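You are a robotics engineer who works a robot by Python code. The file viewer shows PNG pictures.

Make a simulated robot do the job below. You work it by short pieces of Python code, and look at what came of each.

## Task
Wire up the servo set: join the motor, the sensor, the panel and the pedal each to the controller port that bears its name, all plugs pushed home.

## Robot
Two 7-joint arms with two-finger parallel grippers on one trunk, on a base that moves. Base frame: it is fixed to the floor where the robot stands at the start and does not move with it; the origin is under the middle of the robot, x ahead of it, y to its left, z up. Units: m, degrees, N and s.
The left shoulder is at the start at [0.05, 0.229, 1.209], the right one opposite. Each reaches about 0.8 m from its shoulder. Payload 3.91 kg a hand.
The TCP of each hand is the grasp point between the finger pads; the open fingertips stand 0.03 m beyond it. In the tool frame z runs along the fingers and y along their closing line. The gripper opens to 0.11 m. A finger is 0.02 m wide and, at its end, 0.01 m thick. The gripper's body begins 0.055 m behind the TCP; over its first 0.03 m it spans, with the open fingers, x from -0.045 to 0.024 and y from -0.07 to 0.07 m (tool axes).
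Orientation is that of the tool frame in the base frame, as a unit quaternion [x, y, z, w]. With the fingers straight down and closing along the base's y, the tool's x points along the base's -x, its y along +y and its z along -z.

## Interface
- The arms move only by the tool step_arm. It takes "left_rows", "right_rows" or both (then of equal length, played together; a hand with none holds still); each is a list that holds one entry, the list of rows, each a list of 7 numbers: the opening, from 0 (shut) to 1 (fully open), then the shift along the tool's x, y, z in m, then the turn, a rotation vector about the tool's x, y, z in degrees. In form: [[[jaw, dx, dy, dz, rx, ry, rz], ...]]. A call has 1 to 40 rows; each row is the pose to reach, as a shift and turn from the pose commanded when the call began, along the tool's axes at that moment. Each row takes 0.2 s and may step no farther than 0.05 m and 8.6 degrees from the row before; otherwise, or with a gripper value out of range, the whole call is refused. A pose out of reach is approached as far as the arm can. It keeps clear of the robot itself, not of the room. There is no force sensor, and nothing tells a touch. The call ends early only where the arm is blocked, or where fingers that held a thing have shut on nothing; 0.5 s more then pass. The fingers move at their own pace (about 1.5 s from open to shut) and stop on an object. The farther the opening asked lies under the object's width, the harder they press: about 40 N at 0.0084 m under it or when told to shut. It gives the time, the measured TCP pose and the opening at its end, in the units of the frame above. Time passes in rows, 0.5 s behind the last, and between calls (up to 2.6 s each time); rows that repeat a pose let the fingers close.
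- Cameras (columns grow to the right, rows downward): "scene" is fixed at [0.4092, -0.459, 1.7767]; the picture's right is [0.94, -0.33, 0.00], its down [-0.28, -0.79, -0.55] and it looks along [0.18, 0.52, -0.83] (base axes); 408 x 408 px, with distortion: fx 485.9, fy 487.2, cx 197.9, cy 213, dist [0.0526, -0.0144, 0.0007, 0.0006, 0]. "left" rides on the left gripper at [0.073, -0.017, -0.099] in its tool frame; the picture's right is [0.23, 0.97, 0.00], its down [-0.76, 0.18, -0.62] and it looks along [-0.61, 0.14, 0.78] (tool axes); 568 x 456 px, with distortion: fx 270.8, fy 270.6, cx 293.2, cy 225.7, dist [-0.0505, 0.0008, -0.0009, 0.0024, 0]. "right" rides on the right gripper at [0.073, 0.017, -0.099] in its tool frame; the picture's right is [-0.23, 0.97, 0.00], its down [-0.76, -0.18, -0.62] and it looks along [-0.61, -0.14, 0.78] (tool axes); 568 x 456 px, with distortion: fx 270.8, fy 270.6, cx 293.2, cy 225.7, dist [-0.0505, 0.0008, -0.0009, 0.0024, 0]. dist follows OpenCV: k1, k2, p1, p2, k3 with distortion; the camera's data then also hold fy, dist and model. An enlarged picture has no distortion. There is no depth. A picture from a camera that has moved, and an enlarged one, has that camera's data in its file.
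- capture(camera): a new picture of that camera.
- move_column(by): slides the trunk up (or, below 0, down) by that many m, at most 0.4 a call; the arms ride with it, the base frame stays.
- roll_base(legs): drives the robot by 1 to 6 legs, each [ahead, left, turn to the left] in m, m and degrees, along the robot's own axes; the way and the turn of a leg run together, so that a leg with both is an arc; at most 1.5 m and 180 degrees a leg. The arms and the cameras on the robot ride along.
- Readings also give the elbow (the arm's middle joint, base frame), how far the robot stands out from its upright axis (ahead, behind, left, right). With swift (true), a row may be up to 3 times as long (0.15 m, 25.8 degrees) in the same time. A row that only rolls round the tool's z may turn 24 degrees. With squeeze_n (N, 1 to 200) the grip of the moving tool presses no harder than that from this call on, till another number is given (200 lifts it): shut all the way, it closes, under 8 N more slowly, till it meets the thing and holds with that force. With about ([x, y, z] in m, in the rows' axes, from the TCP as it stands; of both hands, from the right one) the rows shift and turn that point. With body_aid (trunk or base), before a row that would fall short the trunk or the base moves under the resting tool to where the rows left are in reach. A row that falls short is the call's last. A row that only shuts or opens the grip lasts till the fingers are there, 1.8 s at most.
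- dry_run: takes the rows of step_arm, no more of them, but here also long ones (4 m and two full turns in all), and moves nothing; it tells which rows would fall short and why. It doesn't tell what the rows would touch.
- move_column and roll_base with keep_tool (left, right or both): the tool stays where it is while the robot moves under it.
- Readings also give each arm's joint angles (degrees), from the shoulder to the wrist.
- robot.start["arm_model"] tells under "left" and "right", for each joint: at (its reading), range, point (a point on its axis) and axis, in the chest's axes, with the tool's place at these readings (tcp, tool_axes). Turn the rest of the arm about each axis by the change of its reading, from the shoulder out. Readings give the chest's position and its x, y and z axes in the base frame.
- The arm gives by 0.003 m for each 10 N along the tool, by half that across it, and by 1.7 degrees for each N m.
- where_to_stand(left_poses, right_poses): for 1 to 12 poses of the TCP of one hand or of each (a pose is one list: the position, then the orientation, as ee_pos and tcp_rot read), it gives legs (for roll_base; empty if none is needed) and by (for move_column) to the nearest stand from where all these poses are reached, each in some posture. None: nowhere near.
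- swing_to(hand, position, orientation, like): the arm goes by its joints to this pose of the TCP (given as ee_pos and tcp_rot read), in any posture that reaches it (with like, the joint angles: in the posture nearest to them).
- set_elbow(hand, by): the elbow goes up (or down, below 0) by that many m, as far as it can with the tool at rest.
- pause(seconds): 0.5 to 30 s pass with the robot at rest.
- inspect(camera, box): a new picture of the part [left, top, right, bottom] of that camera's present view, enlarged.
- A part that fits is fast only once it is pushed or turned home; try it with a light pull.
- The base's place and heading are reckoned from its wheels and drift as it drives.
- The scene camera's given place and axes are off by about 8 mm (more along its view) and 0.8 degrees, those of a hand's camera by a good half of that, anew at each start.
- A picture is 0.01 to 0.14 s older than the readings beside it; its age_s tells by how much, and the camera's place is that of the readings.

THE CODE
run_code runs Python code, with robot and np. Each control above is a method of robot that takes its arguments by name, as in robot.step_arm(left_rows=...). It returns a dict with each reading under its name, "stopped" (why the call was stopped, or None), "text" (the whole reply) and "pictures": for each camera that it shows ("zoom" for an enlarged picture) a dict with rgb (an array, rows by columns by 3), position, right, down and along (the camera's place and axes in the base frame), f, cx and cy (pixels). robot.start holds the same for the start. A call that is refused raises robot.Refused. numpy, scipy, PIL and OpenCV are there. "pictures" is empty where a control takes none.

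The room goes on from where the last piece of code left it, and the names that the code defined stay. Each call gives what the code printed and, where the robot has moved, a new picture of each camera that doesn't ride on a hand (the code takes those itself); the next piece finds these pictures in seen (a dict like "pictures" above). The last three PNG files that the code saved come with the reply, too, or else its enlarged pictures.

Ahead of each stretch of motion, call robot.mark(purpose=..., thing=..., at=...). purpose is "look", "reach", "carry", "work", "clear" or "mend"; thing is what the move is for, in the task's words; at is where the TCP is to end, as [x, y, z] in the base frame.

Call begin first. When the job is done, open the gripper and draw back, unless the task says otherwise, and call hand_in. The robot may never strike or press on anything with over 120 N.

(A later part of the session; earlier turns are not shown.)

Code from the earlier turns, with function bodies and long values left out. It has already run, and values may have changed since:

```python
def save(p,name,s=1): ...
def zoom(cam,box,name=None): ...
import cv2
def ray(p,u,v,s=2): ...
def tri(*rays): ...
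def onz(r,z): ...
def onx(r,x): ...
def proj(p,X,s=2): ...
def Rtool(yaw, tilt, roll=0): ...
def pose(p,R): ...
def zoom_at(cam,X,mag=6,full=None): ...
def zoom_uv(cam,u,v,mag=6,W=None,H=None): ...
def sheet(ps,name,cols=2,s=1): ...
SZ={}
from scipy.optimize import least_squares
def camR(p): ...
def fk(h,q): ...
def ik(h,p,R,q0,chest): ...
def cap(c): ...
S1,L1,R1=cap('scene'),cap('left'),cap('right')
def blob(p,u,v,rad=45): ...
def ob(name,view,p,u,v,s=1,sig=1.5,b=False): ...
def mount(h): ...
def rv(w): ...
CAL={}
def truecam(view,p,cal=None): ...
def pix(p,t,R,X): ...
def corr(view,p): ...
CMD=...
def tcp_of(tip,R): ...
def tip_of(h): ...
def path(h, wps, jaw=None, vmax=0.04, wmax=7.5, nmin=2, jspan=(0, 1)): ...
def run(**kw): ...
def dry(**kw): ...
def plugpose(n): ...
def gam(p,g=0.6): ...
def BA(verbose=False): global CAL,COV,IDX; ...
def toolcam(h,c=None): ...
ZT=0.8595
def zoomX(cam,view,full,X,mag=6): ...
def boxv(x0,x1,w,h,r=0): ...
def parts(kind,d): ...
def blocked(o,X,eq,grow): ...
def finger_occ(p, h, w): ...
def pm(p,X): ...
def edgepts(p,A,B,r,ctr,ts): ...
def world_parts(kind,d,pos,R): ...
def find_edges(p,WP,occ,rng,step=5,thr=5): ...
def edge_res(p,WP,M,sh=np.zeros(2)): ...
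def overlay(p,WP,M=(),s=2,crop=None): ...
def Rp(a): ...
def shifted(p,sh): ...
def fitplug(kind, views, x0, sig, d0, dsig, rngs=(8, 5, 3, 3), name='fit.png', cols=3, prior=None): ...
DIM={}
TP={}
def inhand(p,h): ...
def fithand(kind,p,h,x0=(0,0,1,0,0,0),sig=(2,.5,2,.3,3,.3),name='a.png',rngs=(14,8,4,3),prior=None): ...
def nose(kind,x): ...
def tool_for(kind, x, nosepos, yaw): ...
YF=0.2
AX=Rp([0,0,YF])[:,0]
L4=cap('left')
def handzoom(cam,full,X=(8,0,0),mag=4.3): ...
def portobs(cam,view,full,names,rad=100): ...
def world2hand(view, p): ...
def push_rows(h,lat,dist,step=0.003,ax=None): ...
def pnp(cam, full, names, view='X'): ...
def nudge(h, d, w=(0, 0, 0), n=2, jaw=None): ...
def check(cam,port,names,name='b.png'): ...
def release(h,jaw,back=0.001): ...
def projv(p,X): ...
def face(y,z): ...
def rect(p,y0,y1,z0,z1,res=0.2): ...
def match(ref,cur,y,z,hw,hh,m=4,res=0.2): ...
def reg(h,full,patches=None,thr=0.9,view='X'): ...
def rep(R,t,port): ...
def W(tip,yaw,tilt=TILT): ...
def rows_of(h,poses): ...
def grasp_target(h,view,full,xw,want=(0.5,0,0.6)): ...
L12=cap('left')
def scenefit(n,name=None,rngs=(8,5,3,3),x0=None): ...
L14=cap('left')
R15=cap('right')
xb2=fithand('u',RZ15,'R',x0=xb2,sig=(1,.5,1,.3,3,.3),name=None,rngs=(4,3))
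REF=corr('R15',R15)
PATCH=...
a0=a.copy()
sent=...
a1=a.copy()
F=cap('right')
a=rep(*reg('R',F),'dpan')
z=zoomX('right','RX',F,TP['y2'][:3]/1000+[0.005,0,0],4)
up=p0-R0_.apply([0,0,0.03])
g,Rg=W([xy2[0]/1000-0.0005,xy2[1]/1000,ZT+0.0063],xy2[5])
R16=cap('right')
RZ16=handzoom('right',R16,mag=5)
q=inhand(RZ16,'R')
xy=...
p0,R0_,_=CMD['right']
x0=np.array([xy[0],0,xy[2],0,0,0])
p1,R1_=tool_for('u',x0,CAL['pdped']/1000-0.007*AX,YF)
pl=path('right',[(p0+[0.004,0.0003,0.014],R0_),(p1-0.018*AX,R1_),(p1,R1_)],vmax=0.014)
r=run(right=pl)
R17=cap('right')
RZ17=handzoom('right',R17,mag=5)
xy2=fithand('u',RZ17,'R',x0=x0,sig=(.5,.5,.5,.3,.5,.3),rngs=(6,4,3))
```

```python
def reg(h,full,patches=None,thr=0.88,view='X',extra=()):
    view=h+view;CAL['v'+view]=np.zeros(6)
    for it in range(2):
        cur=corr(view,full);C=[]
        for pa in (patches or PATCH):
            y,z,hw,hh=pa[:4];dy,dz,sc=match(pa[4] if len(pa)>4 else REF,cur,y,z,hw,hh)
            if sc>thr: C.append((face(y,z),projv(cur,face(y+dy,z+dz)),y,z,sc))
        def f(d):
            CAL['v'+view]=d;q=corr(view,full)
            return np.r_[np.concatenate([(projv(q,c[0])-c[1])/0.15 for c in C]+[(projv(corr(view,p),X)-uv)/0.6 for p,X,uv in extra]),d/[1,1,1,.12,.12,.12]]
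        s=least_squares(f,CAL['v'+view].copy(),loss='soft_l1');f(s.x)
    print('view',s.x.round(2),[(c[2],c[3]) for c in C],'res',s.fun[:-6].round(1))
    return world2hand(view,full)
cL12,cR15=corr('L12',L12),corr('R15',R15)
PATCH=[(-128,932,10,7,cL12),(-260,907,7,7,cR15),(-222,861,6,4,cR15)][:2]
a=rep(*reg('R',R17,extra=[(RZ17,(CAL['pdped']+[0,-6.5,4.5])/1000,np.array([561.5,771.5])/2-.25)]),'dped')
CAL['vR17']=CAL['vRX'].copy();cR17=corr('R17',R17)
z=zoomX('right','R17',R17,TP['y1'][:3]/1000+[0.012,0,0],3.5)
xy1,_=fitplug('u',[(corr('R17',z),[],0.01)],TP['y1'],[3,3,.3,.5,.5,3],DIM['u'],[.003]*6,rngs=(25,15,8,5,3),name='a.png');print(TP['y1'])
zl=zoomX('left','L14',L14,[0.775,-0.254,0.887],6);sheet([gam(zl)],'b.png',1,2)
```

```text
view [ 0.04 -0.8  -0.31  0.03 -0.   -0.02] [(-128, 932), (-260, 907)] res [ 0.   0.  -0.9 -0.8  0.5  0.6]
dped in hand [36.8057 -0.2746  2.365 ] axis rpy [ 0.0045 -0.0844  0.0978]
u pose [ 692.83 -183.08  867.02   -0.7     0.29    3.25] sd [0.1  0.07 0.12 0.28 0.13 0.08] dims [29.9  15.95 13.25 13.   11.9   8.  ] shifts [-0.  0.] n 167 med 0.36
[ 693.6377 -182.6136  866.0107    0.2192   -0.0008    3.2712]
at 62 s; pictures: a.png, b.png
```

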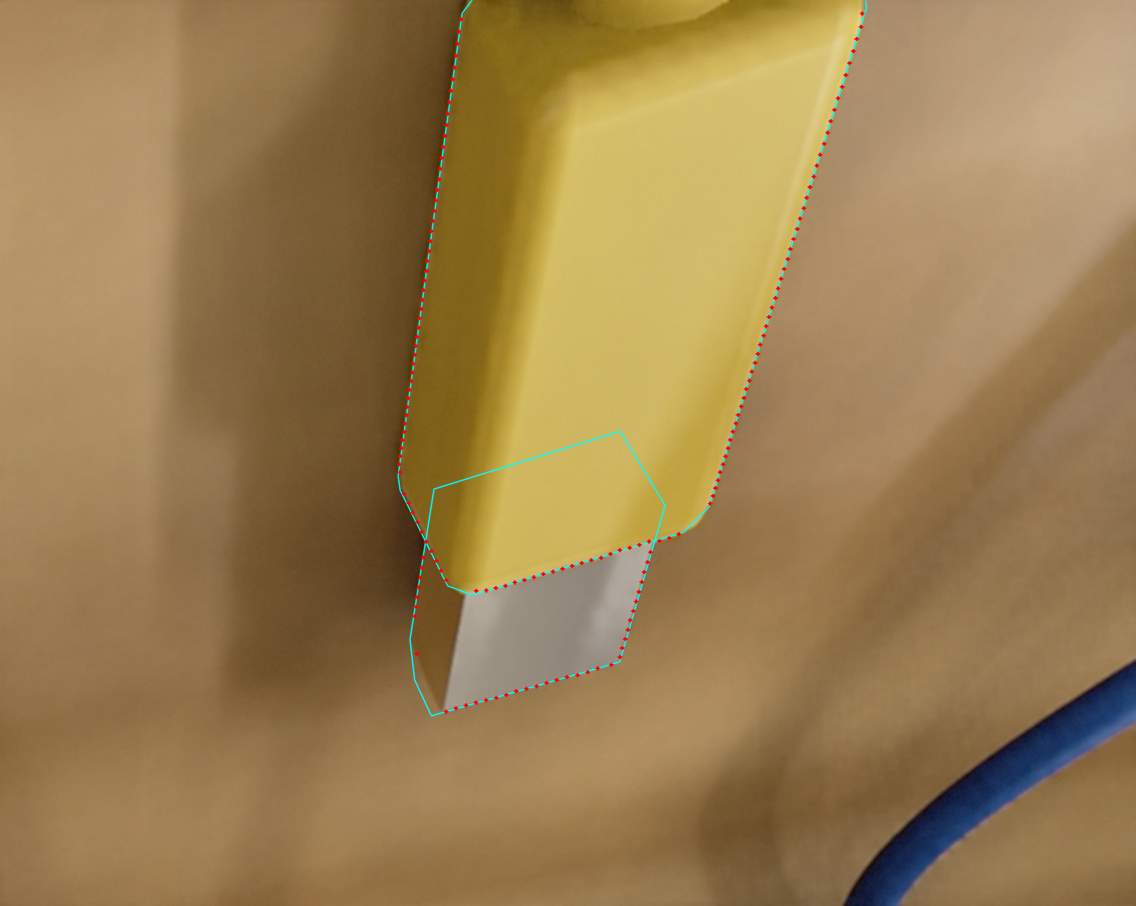

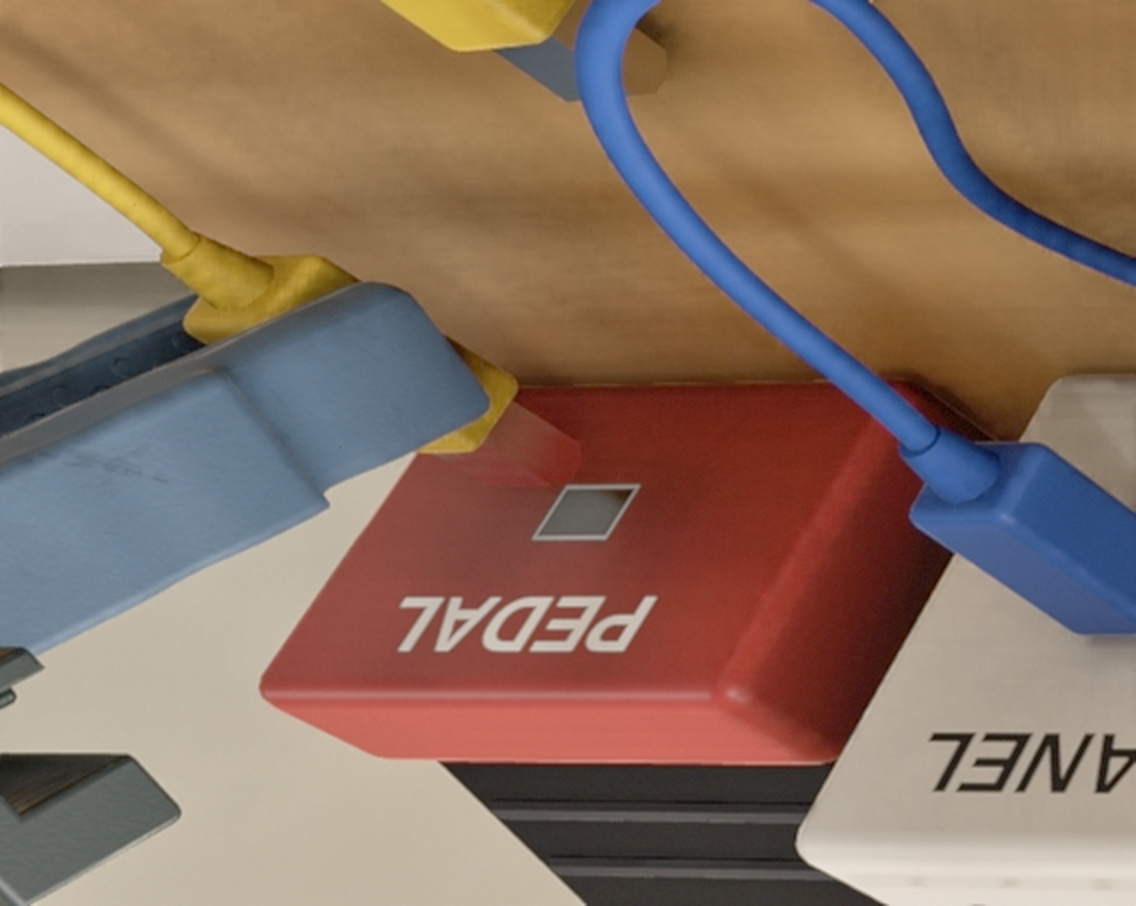

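```python
PATCH=[(-131,930,8,5,cR17),(-258,907,6,7,cR17),(-183,863,7,6,cR17)][:2]+[(-212,862,5,5,cR17)]
a0=a.copy()
robot.mark(purpose='work',thing='pedal lead, first plug',at=list(map(float,CMD['right'][0]+0.0214*AX)))
r=run(right=push_rows('right',[0,-0.0003,0.0010],0.0143));sent=0.0143
F=cap('right');a=rep(*reg('R',F,thr=0.8),'dped')
if a[0]<26:
    r=run(right=nudge('right',0.0135*AX,(0,-0.6,0),5));sent+=0.0135
    F=cap('right');a=rep(*reg('R',F,thr=0.8),'dped')
print('given',sent*1000-(a0[0]-a[0]),'gap',a[0]-xy2[0]-15)
sheet([gam(handzoom('right',F,mag=5))],'b.png',1,2)
sheet([SZ['dped'],zoom_uv('scene',358,335)],'a.png',2,1.5)
zl=zoomX('left','L14',L14,[0.775,-0.254,0.887],6);sheet([gam(zl)],'c.png',1,2)
```

```text
right rows 6 t 63.4 stopped None pos [0.7533, -0.2529, 0.9149] err mm [-1.1  1.3  1.3] deg [0.06 0.29 0.05] grip 0.0147 q [94.1, 47.5, -118.1, 97.6, -114.7, 50.6, -117.8] chest [0.211, 0.0012, 1.2074]
view [-0.31  0.42 -1.11  0.1  -0.05  0.01] [(-131, 930), (-258, 907), (-212, 862)] res [ 0.  -0.4 -2.4 -0.7  4.   6.9]
dped in hand [23.0756  0.1142  0.4389] axis rpy [-0.0618 -0.1933 -0.1089]
right rows 5 t 64.7 stopped None pos [0.7599, -0.2522, 0.9132] err mm [-7.7  2.  -0.3] deg [0.06 0.78 0.05] grip 0.0147 q [93.6, 46.4, -117.6, 95.2, -113.4, 50.0, -119.3] chest [0.2085, 0.0005, 1.2089]
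view [-0.72  0.18 -2.26  0.02 -0.05  0.03] [(-131, 930), (-258, 907), (-212, 862)] res [ 0.1 -0.6 -2.6 -0.4  2.9  8.1]
dped in hand [15.4668 -0.0355  0.5469] axis rpy [-0.1895 -0.1297 -0.1214]
given 6.461120035227324 gap 0.29682702156373786
at 65 s; pictures: scene, b.png, a.png, c.png
```

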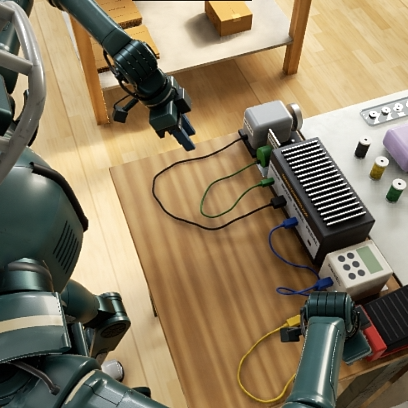

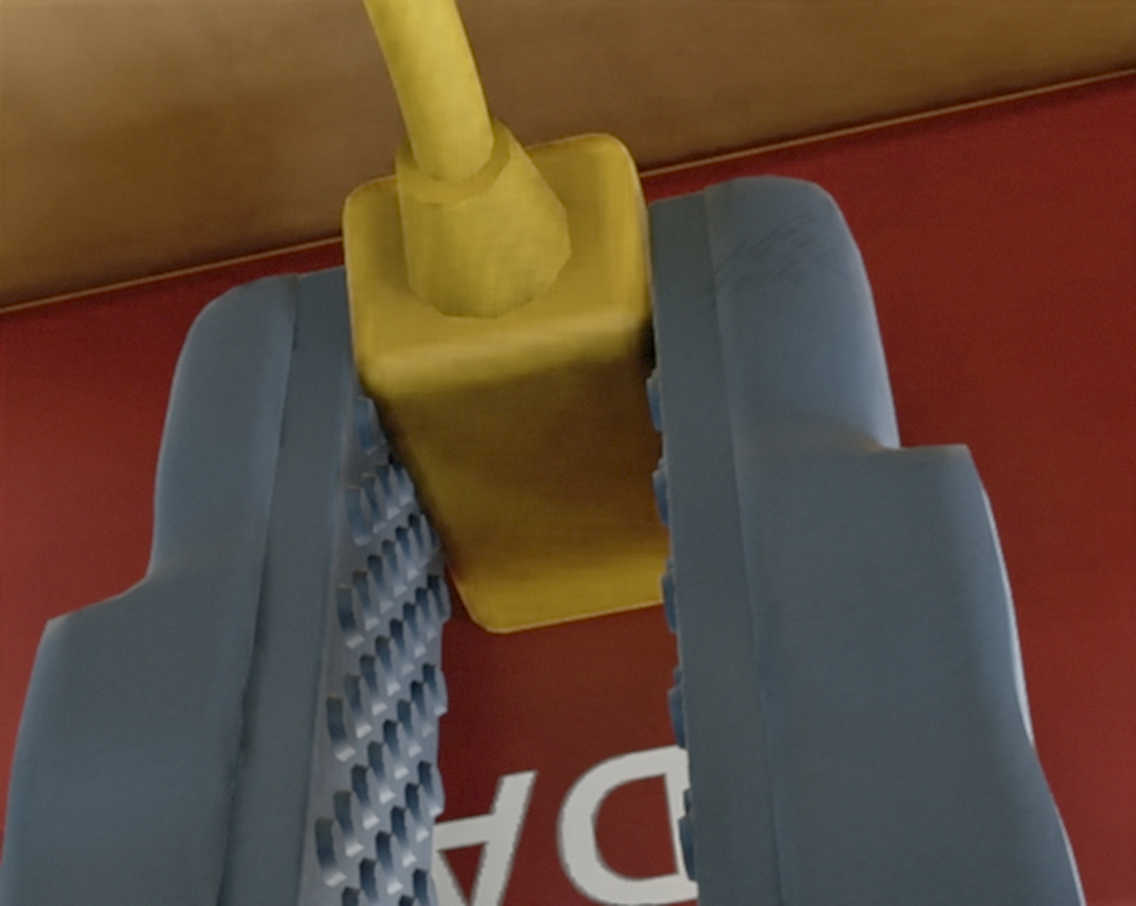

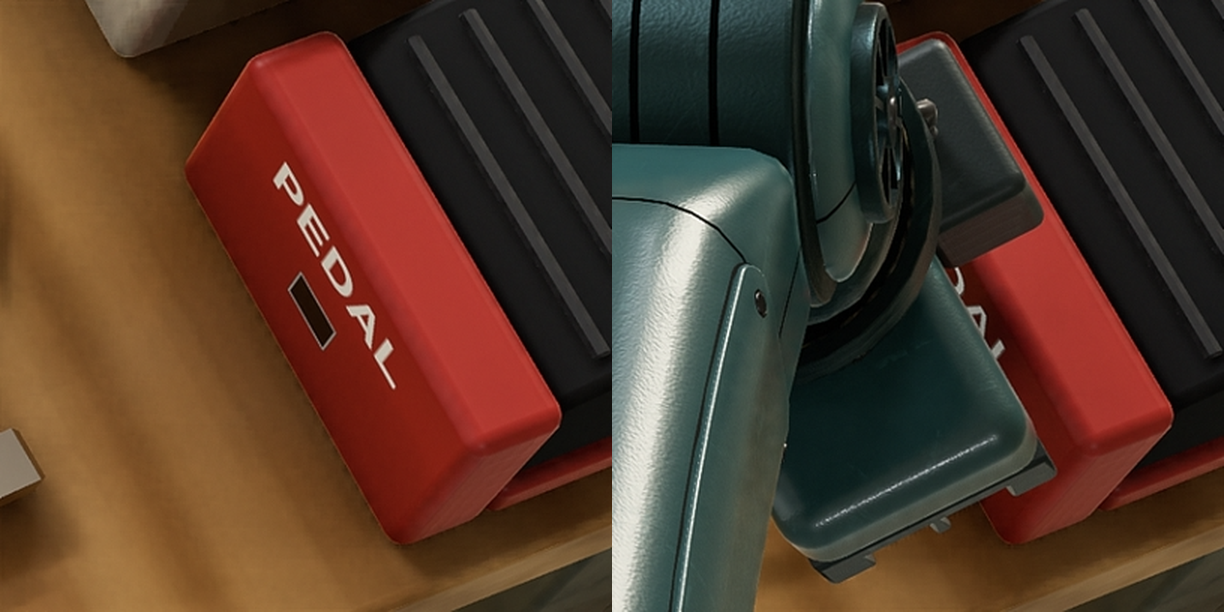

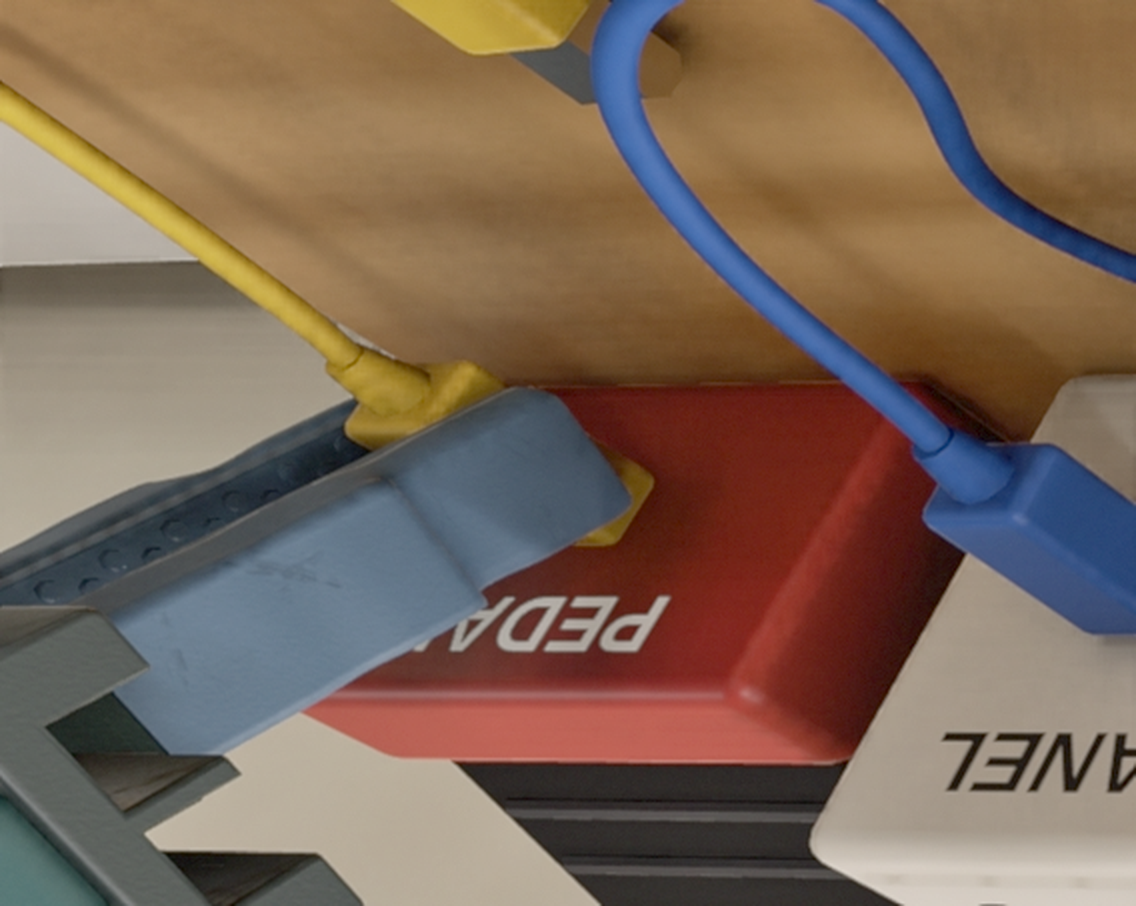

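```python
PATCH=PATCH[:2]
a1=rep(*reg('R',F,thr=0.8),'dped')
r=run(right=nudge('right',-0.0079*AX+[0,0,-0.0002],(0,0.7,0),3))
F=cap('right');a=rep(*reg('R',F,thr=0.8),'dped')
assert abs(a[0]-a1[0])<0.7
p0,R0_,_=CMD['right'];up=p0-R0_.apply([0,0,0.03])
robot.mark(purpose='clear',thing='pedal lead, first plug',at=list(map(float,up)))
r=run(right=[(p0,R0_,0.27)])
g,Rg=W([0.6928,-0.1828,ZT+0.0066],3.5)
pl=path('right',[(up,R0_),(g+[-0.004,0,0.038],Rg),(g,Rg)],jaw=0.27,vmax=0.02)
r=dry(right=pl);assert 'every row' in r['text']
robot.mark(purpose='reach',thing='pedal lead, second plug',at=list(map(float,g)))
r=run(right=pl)
R18=cap('right');save(R18,'r.png',2);RZ18=handzoom('right',R18,mag=5)
q=inhand(RZ18,'R');xy,_=fitplug('u',[(q,finger_occ(q,'R',29),0.01)],[0.5,0,1,0,0,0],[2,2,2,.3,.03,2],DIM['u'],[.003]*6,rngs=(20,14,8,4,3),name='a.png')
sheet([zoom_uv('scene',300,320,2.4)],'b.png',1,2.5)
```

```text
view [-0.93  0.09 -1.95 -0.01  0.04  0.01] [(-131, 930), (-258, 907)] res [ 0. -0. -0. -0.]
dped in hand [15.8328  0.1346  0.4706] axis rpy [-0.1658 -0.2279 -0.1009]
right rows 3 t 65.4 stopped None pos [0.7598, -0.2521, 0.9131] err mm [-0.2  2.1 -0.4] deg [ 0.06 -0.06  0.05] grip 0.0147 q [93.7, 46.8, -117.6, 96.0, -114.2, 50.3, -118.5] chest [0.2108, -0.0003, 1.2084]
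view [-1.27  0.02 -0.37  0.07  0.03 -0.01] [(-131, 930), (-258, 907)] res [ 0.   0.1 -0.1 -0.2]
dped in hand [15.7345  0.1147  0.4612] axis rpy [-0.0712  0.0232  0.0078]
right rows 1 t 66.0 stopped None pos [0.7608, -0.2522, 0.9128] err mm [ 0.8  2.  -0.7] deg [ 0.06 -0.17  0.05] grip 0.0293 q [93.6, 46.8, -117.6, 96.0, -114.4, 50.1, -118.4] chest [0.2109, -0.0003, 1.2084]
every row is in reach
right rows 13 t 69.1 stopped None pos [0.6806, -0.1808, 0.8922] err mm [ 0.5  2.8 -1.1] deg [-0.02 -0.07 -0.22] grip 0.0293 q [91.1, 44.2, -119.1, 112.8, -128.8, 56.9, -98.5] chest [0.2108, 0.0008, 1.2062]
u pose [ 0.87 -0.81  1.63 -0.14  0.   -0.07] sd [0.17 0.03 0.1  0.16 0.03 0.07] dims [29.9  15.95 13.25 13.   11.9   8.  ] shifts [-0. -0.] n 115 med 0.36
at 69 s; pictures: scene, r.png, a.png, b.png
```

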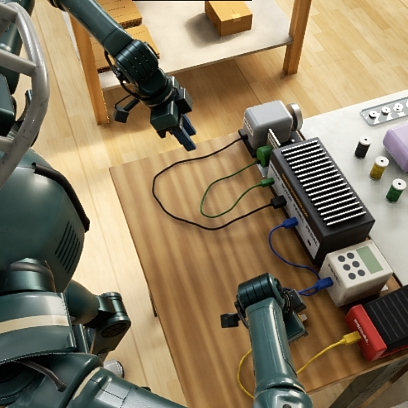

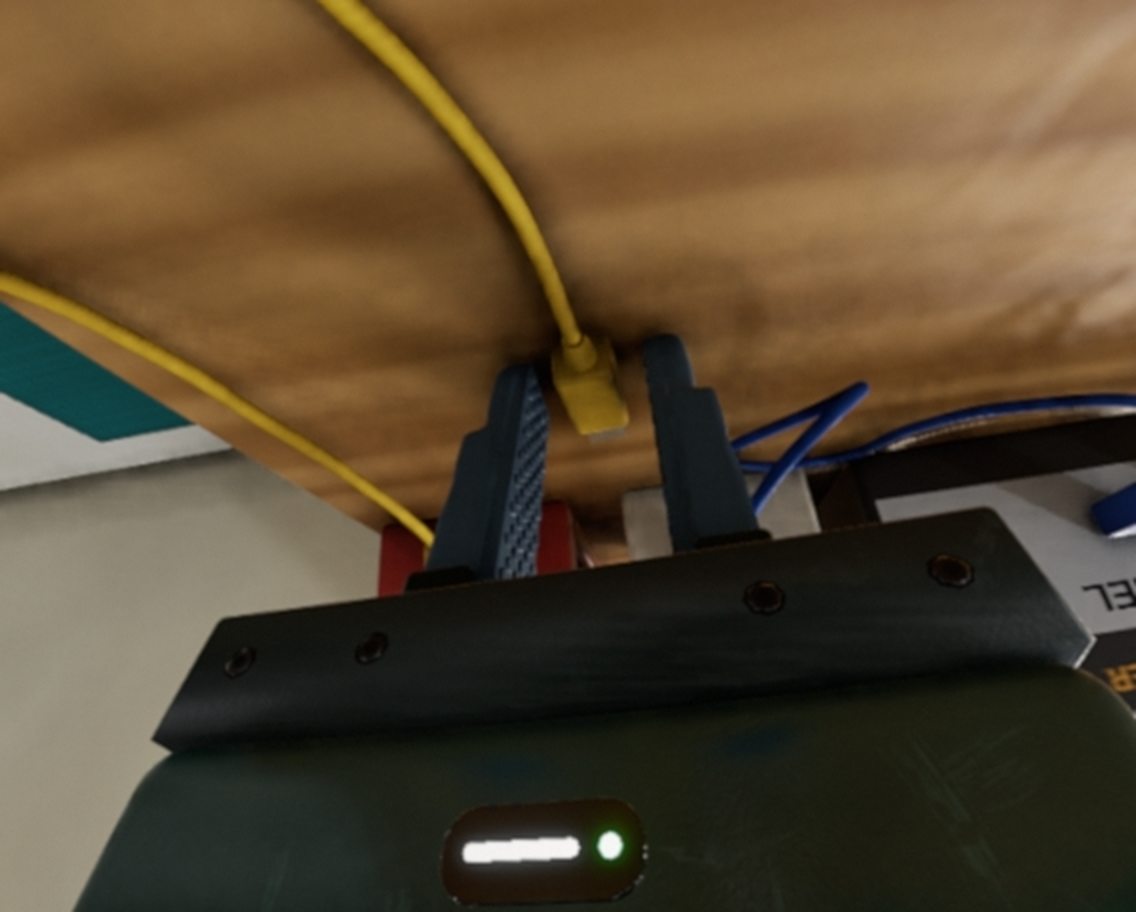

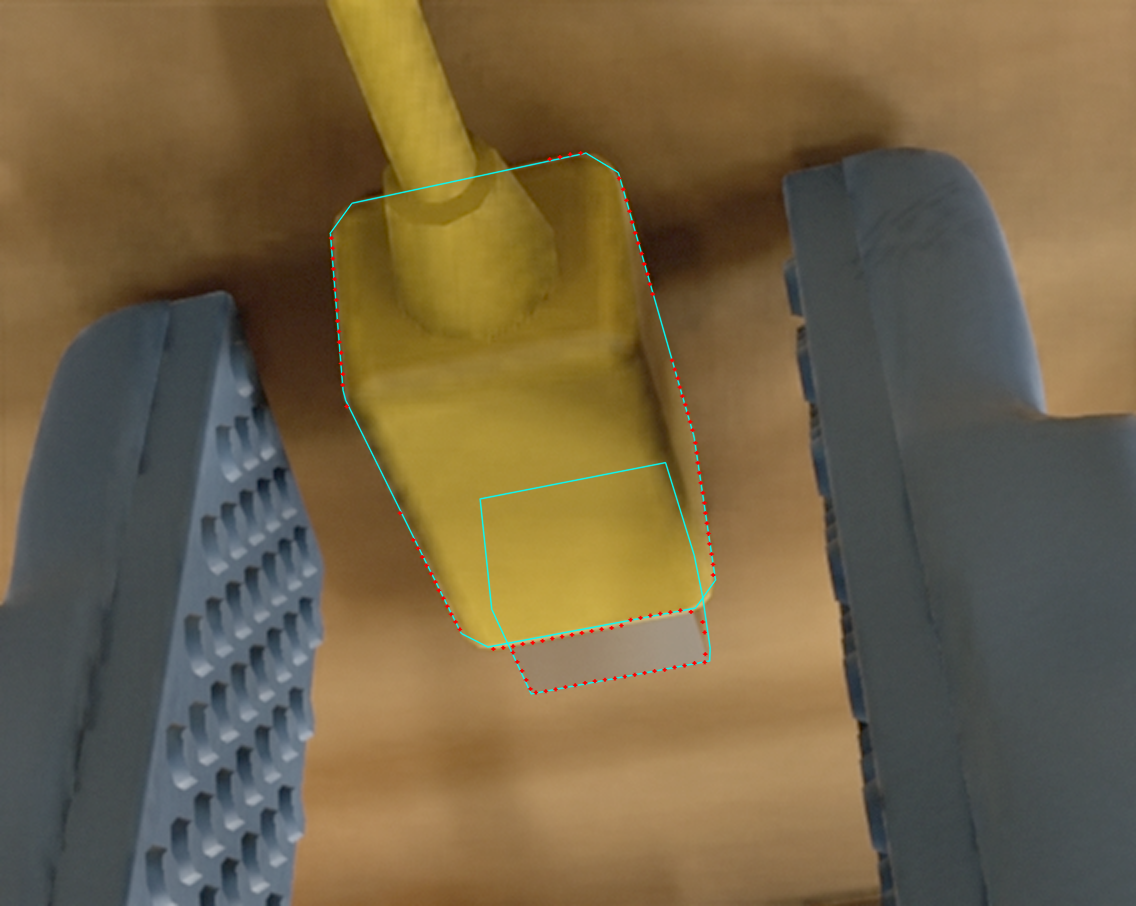

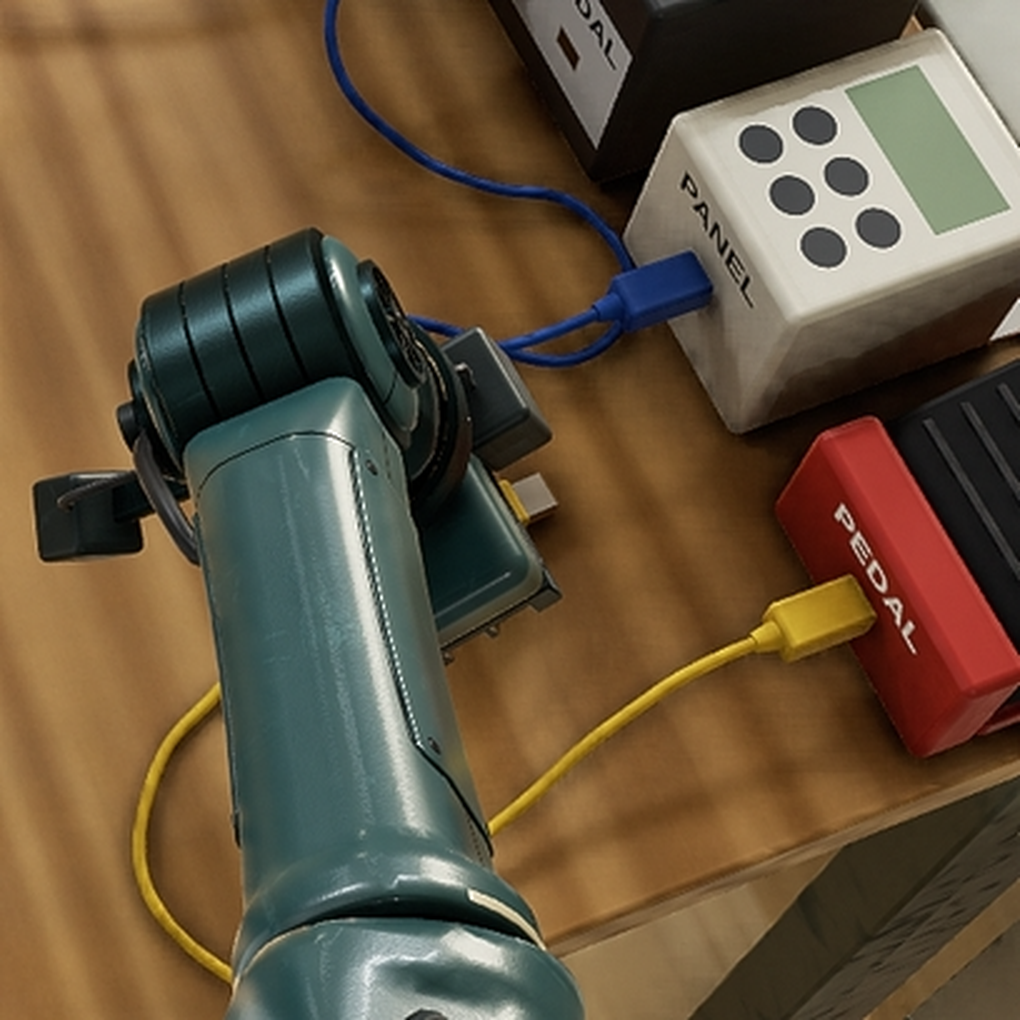

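```python
p0,R0_,_=CMD['right']
r=run(right=[(p0,R0_,0.0)])
assert 0.0135<r['right_grip_width']<0.0165
CMD['right'][0]=CMD['right'][0]+[-0.0005,0.0006,-0.0006]
x0=np.array([xy[0],0,xy[2]-0.2,0,0,0])
p1,R1_=tool_for('u',x0,CAL['pped']/1000-0.007*AX,YF)
pl=path('right',[W([0.693,-0.178,0.905],3.5),W([0.697,-0.14,0.928],3),W([0.712,-0.075,0.922],1),(p1-0.016*AX+[0,0,0.001],R1_),(p1,R1_)],vmax=0.019)
r=dry(right=pl);assert 'every row' in r['text']
robot.mark(purpose='carry',thing='pedal lead, second plug',at=list(map(float,p1)))
r=run(right=pl)
R19=cap('right');save(R19,'r.png',2);RZ19=handzoom('right',R19,mag=5)
xy2=fithand('u',RZ19,'R',x0=x0,sig=(.5,.5,.5,.3,.5,.3),rngs=(6,4,3));print(nose('u',xy2))
cL4=corr('L4',L4)
PATCH=[(75,932,9,6,cL4),(24,932,10,7,cL4),(-3,932,9,7,cL4),(-56,932,6,7,cL4),(-128,932,10,7,cL12),(-155,932,5,6,cR15)]
a=rep(*reg('R',R19),'ped')
sheet([gam(zoomX('left','L14',L14,[0.74,-0.07,0.89],2.5))],'b.png',1,2)
```

```text
right rows 1 t 69.8 stopped None pos [0.6806, -0.1809, 0.8922] err mm [ 0.5  2.7 -1.1] deg [-0.02 -0.07 -0.22] grip 0.0146 q [91.1, 44.2, -119.1, 112.8, -128.8, 56.9, -98.5] chest [0.2108, 0.0007, 1.2062]
every row is in reach
right rows 13 t 72.8 stopped None pos [0.7405, -0.0482, 0.9299] err mm [1.5 1.8 0.2] deg [ 0.11  0.07 -0.18] grip 0.0146 q [91.6, 18.9, -111.0, 92.4, -115.8, 64.1, -96.5] chest [0.2107, -0.0005, 1.2052]
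u pose [ 0.6   0.08  1.25  0.02 -0.22 -0.02] sd [0.24 0.05 0.16 0.24 0.15 0.09] dims [29.9  15.95 13.25 13.   11.9   8.  ] shifts [ 0. -0.] n 50 med 0.29
[28.5472  0.0691  1.359 ]
view [-0.09  0.41 -0.03 -0.12  0.   -0.11] [(75, 932), (24, 932), (-3, 932), (-56, 932), (-128, 932), (-155, 932)] res [-0.5  0.   0.1 -0.3  0.4  0.   0.6  0.3 -1.3  0.4  0.2 -0.4]
ped in hand [34.8782 -0.311   1.9573] axis rpy [-0.1286 -0.1922  0.214 ]
at 73 s; pictures: scene, r.png, a.png, b.png
```

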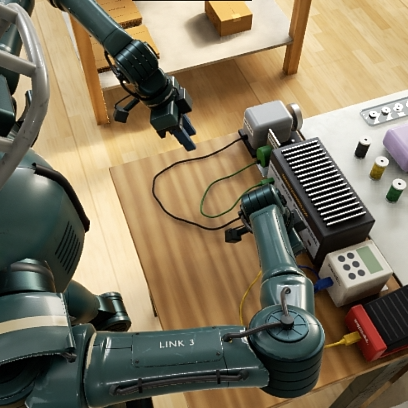

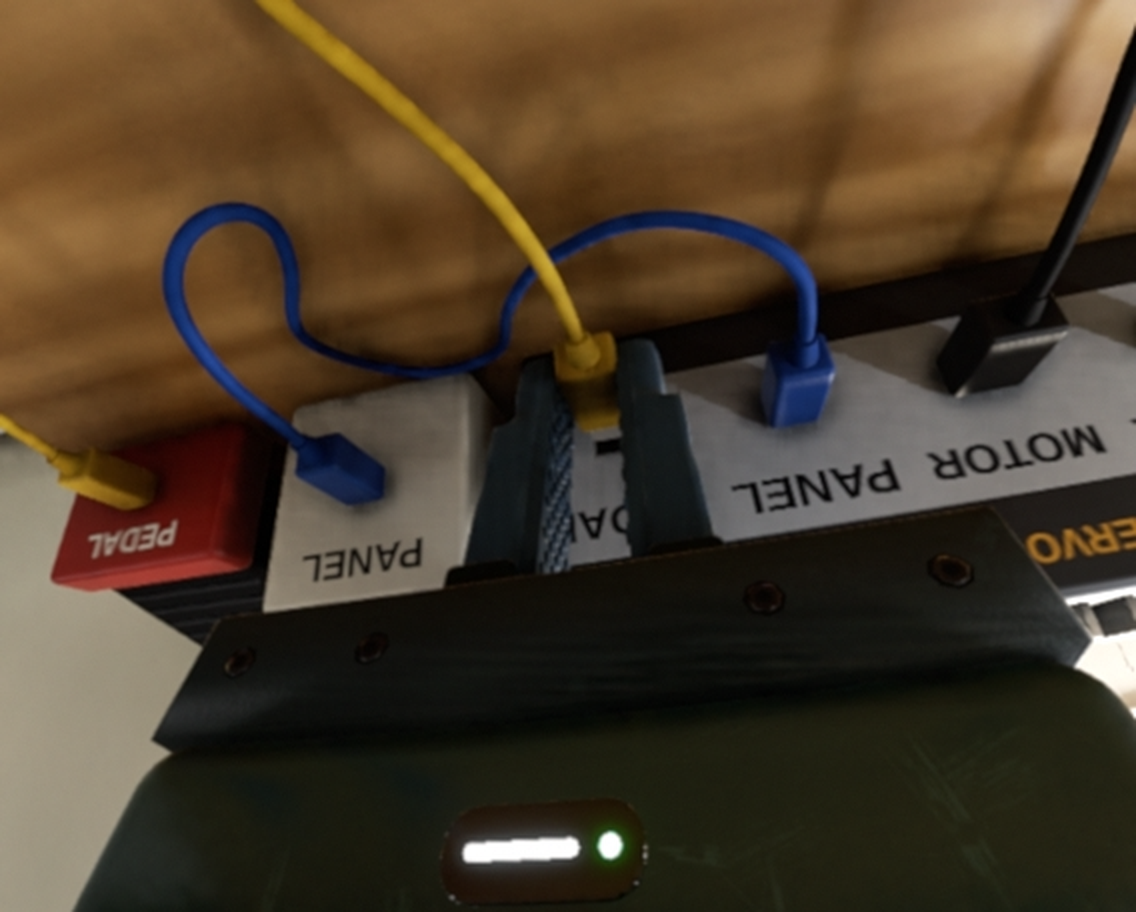

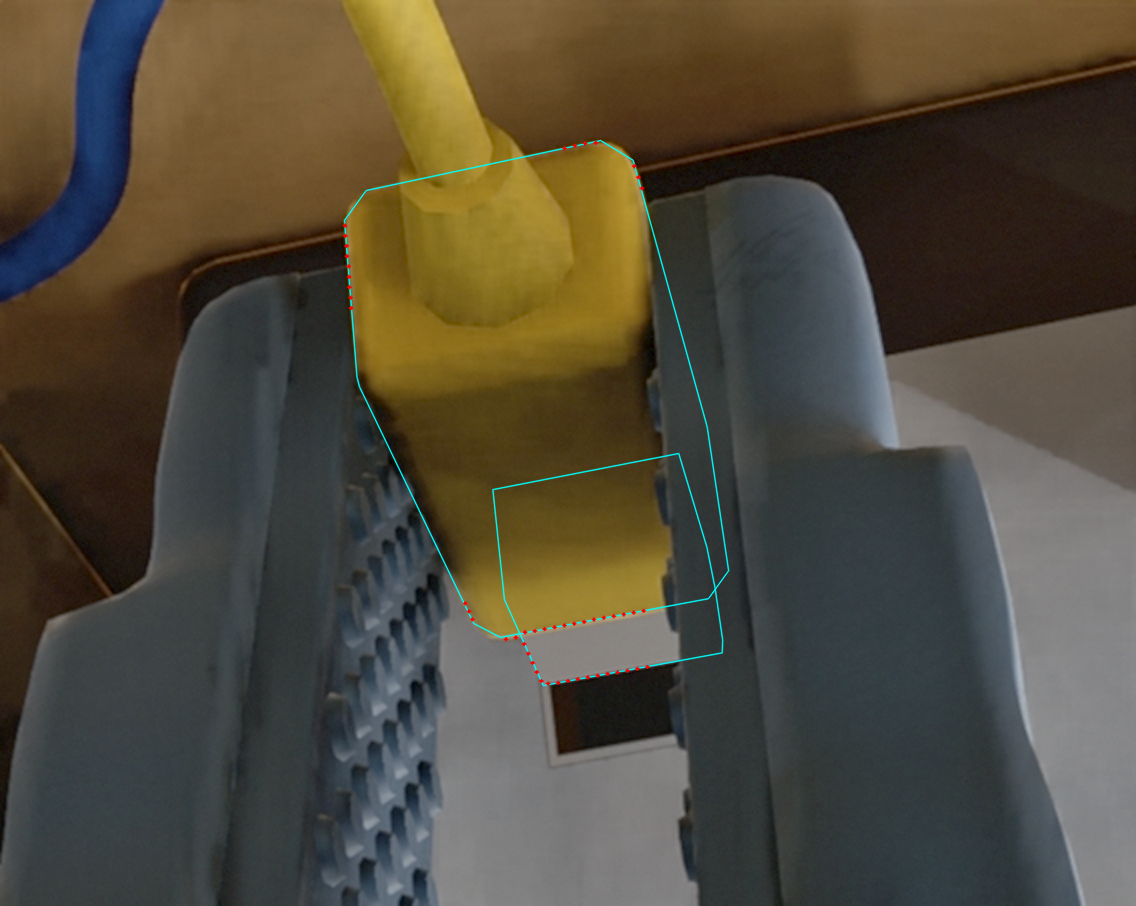

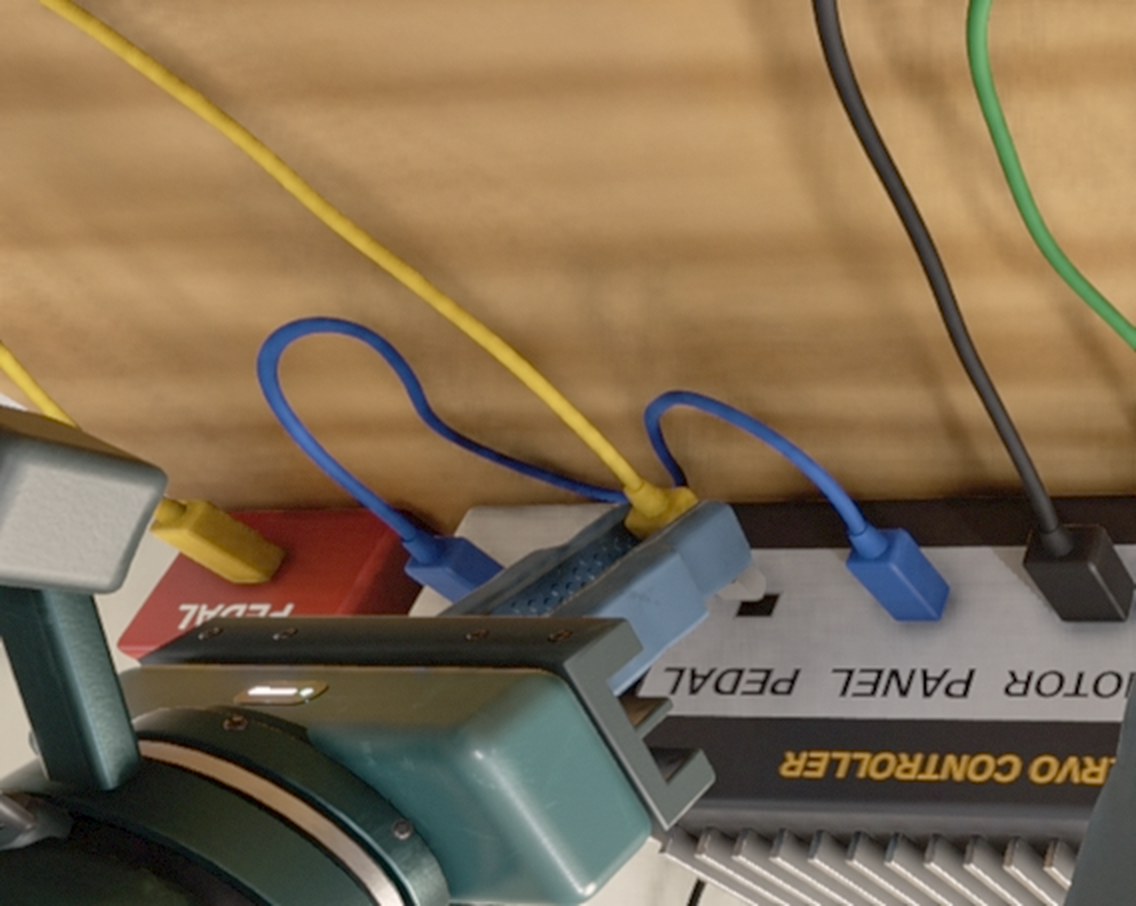

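```python
a0=a.copy()
robot.mark(purpose='work',thing='pedal lead, second plug',at=list(map(float,CMD['right'][0]+0.0193*AX)))
r=run(right=push_rows('right',[0,-0.0004,0.0004],0.0123));sent=0.0123
F=cap('right');a=rep(*reg('R',F),'ped')
if a[0]<26:
    r=run(right=nudge('right',0.0135*AX,(0,-0.6,0),5));sent+=0.0135
    F=cap('right');a=rep(*reg('R',F),'ped')
given=sent*1000-(a0[0]-a[0]);print('given',given,'gap',a[0]-xy2[0]-15)
sheet([gam(handzoom('right',F,mag=5))],'b.png',1,2)
zl=zoomX('left','L14',L14,[0.775,-0.03,0.904],6);sheet([gam(zl)],'c.png',1,2)
```

```text
right rows 5 t 74.2 stopped None pos [0.7505, -0.0493, 0.9303] err mm [-0.8  1.1  0.2] deg [ 0.22  0.18 -0.15] grip 0.0146 q [91.5, 18.4, -110.6, 89.8, -114.4, 63.6, -98.8] chest [0.2102, -0.0005, 1.2053]
view [-0.38  0.97 -1.25 -0.19  0.04 -0.01] [(75, 932), (24, 932), (-3, 932), (-56, 932), (-128, 932), (-155, 932)] res [-0.4 -0.5  0.1 -0.3  0.3  0.5  0.4  0.5 -1.   0.3  0.3 -0.6]
ped in hand [25.1374 -0.0632  0.7828] axis rpy [-0.1411 -0.4381  0.227 ]
right rows 5 t 75.4 stopped None pos [0.7592, -0.049, 0.9315] err mm [-5.4  1.3  1.5] deg [ 0.2   0.89 -0.04] grip 0.0146 q [91.1, 17.6, -110.4, 87.3, -113.8, 63.0, -100.7] chest [0.2085, -0.0019, 1.2065]
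view [-1.14  2.44 -1.25  0.03  0.04 -0.05] [(75, 932), (24, 932), (-3, 932), (-56, 932), (-128, 932), (-155, 932)] res [-0.4 -0.2  0.3 -0.2  0.3  0.2  0.3  0.6 -1.1  0.2  0.3 -1. ]
ped in hand [15.9901 -0.3594  0.8393] axis rpy [-0.0769 -0.3274  0.1329]
given 6.911954875175571 gap 0.39269214757258375
at 75 s; pictures: scene, b.png, c.png
```

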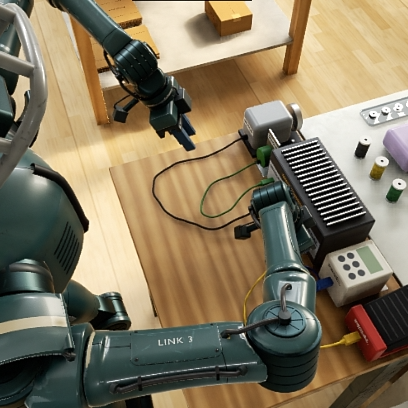

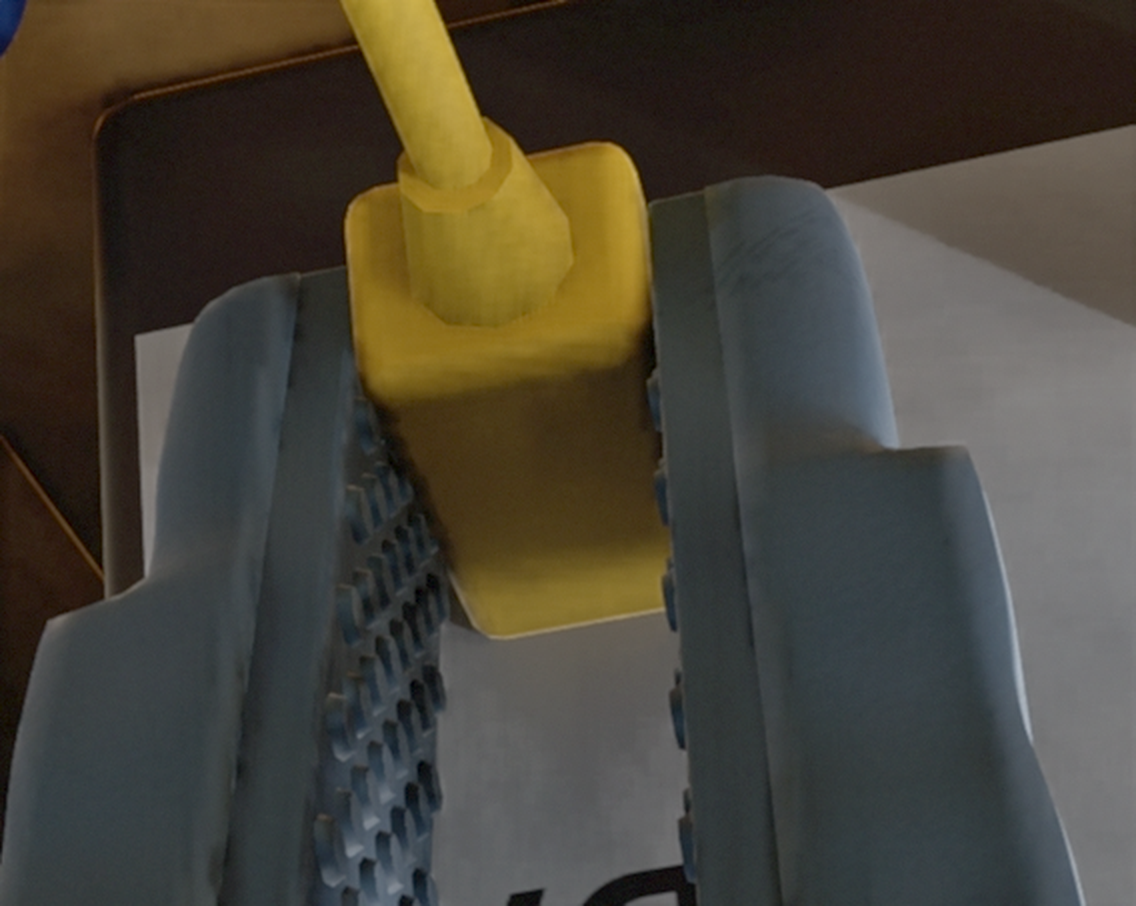

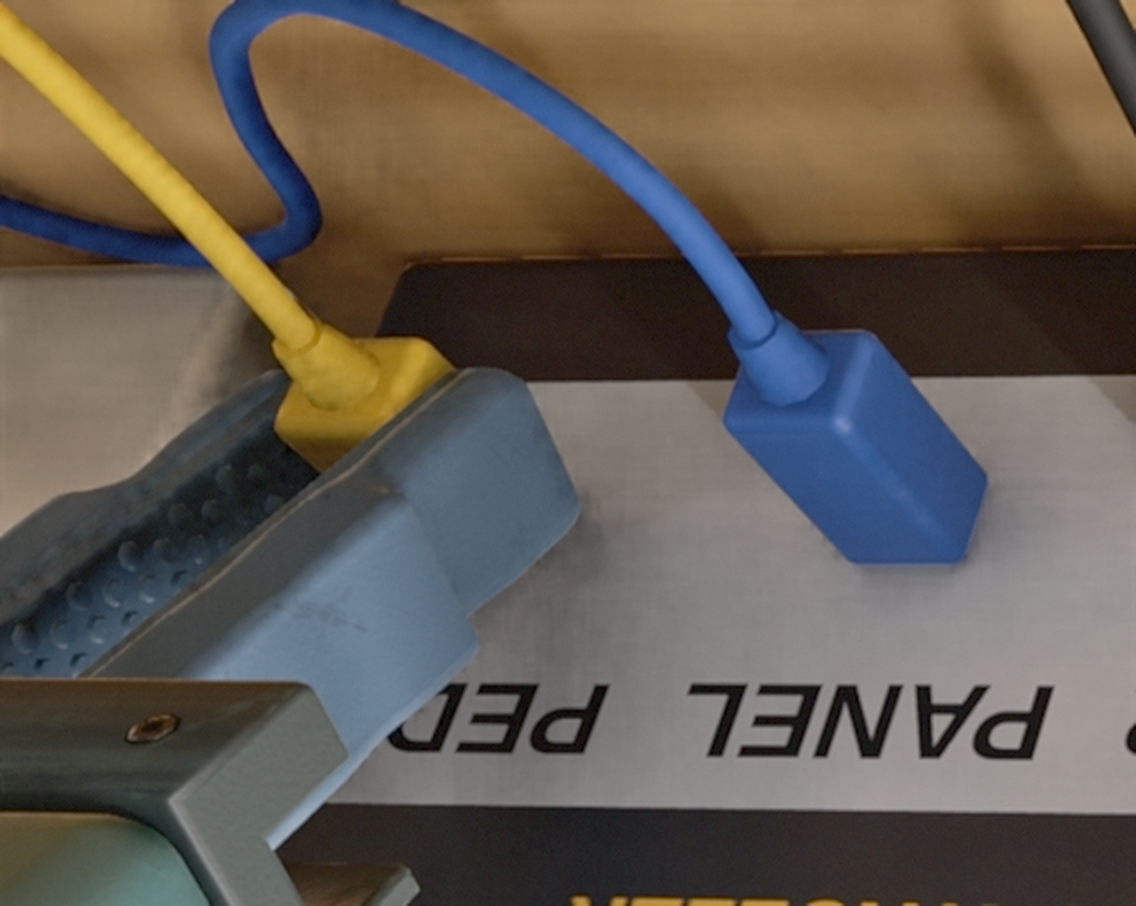

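```python
a1=a.copy()
r=run(right=nudge('right',-(given/1000+0.0013)*AX+[0,0,-0.0003],(0,0.7,0),3))
F=cap('right');a=rep(*reg('R',F),'ped')
assert abs(a[0]-a1[0])<0.6
p0,R0_,_=CMD['right'];up=p0-R0_.apply([0,0,0.04])
park=W([0.56,-0.24,1.02],0,15)
robot.mark(purpose='clear',thing='pedal lead, second plug',at=list(map(float,park[0])))
r=run(right=[(p0,R0_,0.28)])
plR=path('right',[(up,R0_),park],jaw=1.0,vmax=0.028,jspan=(0.25,0.95))
n=len(plR);pl_,Rl_,jl=CMD['left'];plL=[(pl_,Rl_,min(1.0,jl+(1-jl)*(i+1)/(n-2))) for i in range(n)]
r=dry(left=plL,right=plR);assert 'every row' in r['text']
r=run(left=plL,right=plR)
ims=[]
for n,k in(('sens','g'),('mot','k'),('pan','u'),('ped','u'),('dpan','u'),('dped','u')):
    c=CAL['p'+n]-15*AX;z=zoomX('scene','S',S1,c/1000);q=corr('S',z);x=np.r_[c,0,0,YF]
    def WPs(x):
        w=world_parts(k,DIM[k],x[:3],Rp(x[3:]));return [w[0],w[2]]
    x0=x.copy()
    for rng in(5,3,3):
        M=find_edges(q,WPs(x),[],rng,step=3)
        x=least_squares(lambda x:np.r_[edge_res(q,WPs(x),M)/0.7,(x-x0)/[4,.3,.1,2,1,2]],x,loss='cauchy').x
    print(n,'offset from flush seat (mm, deg)',(x-x0).round(2))
    ims.append(cv2.resize(gam(z,0.8)[90:310,100:320],None,fx=2,fy=2,interpolation=cv2.INTER_CUBIC))
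sheet(ims,'a.png',3)
sheet([zoom_uv('scene',275,245,1.35)],'b.png',1,2.5)
```

```text
right rows 3 t 76.2 stopped None pos [0.7591, -0.0491, 0.9314] err mm [2.4 1.3 1.6] deg [ 0.17 -0.17  0.07] grip 0.0146 q [91.3, 18.0, -110.4, 88.1, -114.3, 63.0, -100.1] chest [0.2115, 0.0002, 1.2048]
view [-0.83  0.95 -0.75 -0.11  0.03 -0.05] [(75, 932), (24, 932), (-3, 932), (-56, 932), (-128, 932), (-155, 932)] res [-0.5 -0.3  0.3 -0.2  0.3  0.2  0.4  0.6 -1.2  0.4  0.3 -0.8]
ped in hand [15.9337 -0.3453  0.8481] axis rpy [-0.0962 -0.0388  0.0315]
right rows 1 t 76.8 stopped None pos [0.7582, -0.0499, 0.9307] err mm [1.5 0.5 0.9] deg [ 0.04 -0.06  0.16] grip 0.0309 q [91.3, 17.9, -110.5, 88.2, -114.3, 63.2, -100.0] chest [0.211, 0.0, 1.2048]
every row is in reach
left rows 15 t 80.2 stopped None pos [0.6069, 0.205, 1.0469] err mm [-1.2  0.7 -0.3] deg [-0.14  0.17  0.03] grip 0.1098 q [120.5, 62.8, -121.3, 134.6, -103.3, 62.0, -125.4] chest [0.2115, -0.0003, 1.2091]
right rows 15 t 80.2 stopped None pos [0.5535, -0.2384, 1.0503] err mm [1.3 1.6 1.3] deg [-0.03 -0.06  0.23] grip 0.1079 q [111.8, 69.1, -107.5, 140.1, -97.1, 80.9, -109.0] chest [0.2115, -0.0003, 1.2091]
sens offset from flush seat (mm, deg) [ 0.47  0.16  0.01  0.29 -0.06 -0.31]
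mot offset from flush seat (mm, deg) [ 0.42 -0.27 -0.01  0.29  0.12  0.01]
pan offset from flush seat (mm, deg) [ 0.44 -0.34 -0.01 -3.23 -0.01 -0.46]
ped offset from flush seat (mm, deg) [ 0.35  0.14  0.01 -1.31 -0.09  0.18]
dpan offset from flush seat (mm, deg) [ 0.48  0.37  0.01 -0.96  0.26 -0.57]
dped offset from flush seat (mm, deg) [ 0.37  0.08  0.   -0.34 -0.   -0.05]
at 80 s; pictures: scene, a.png, b.png
```

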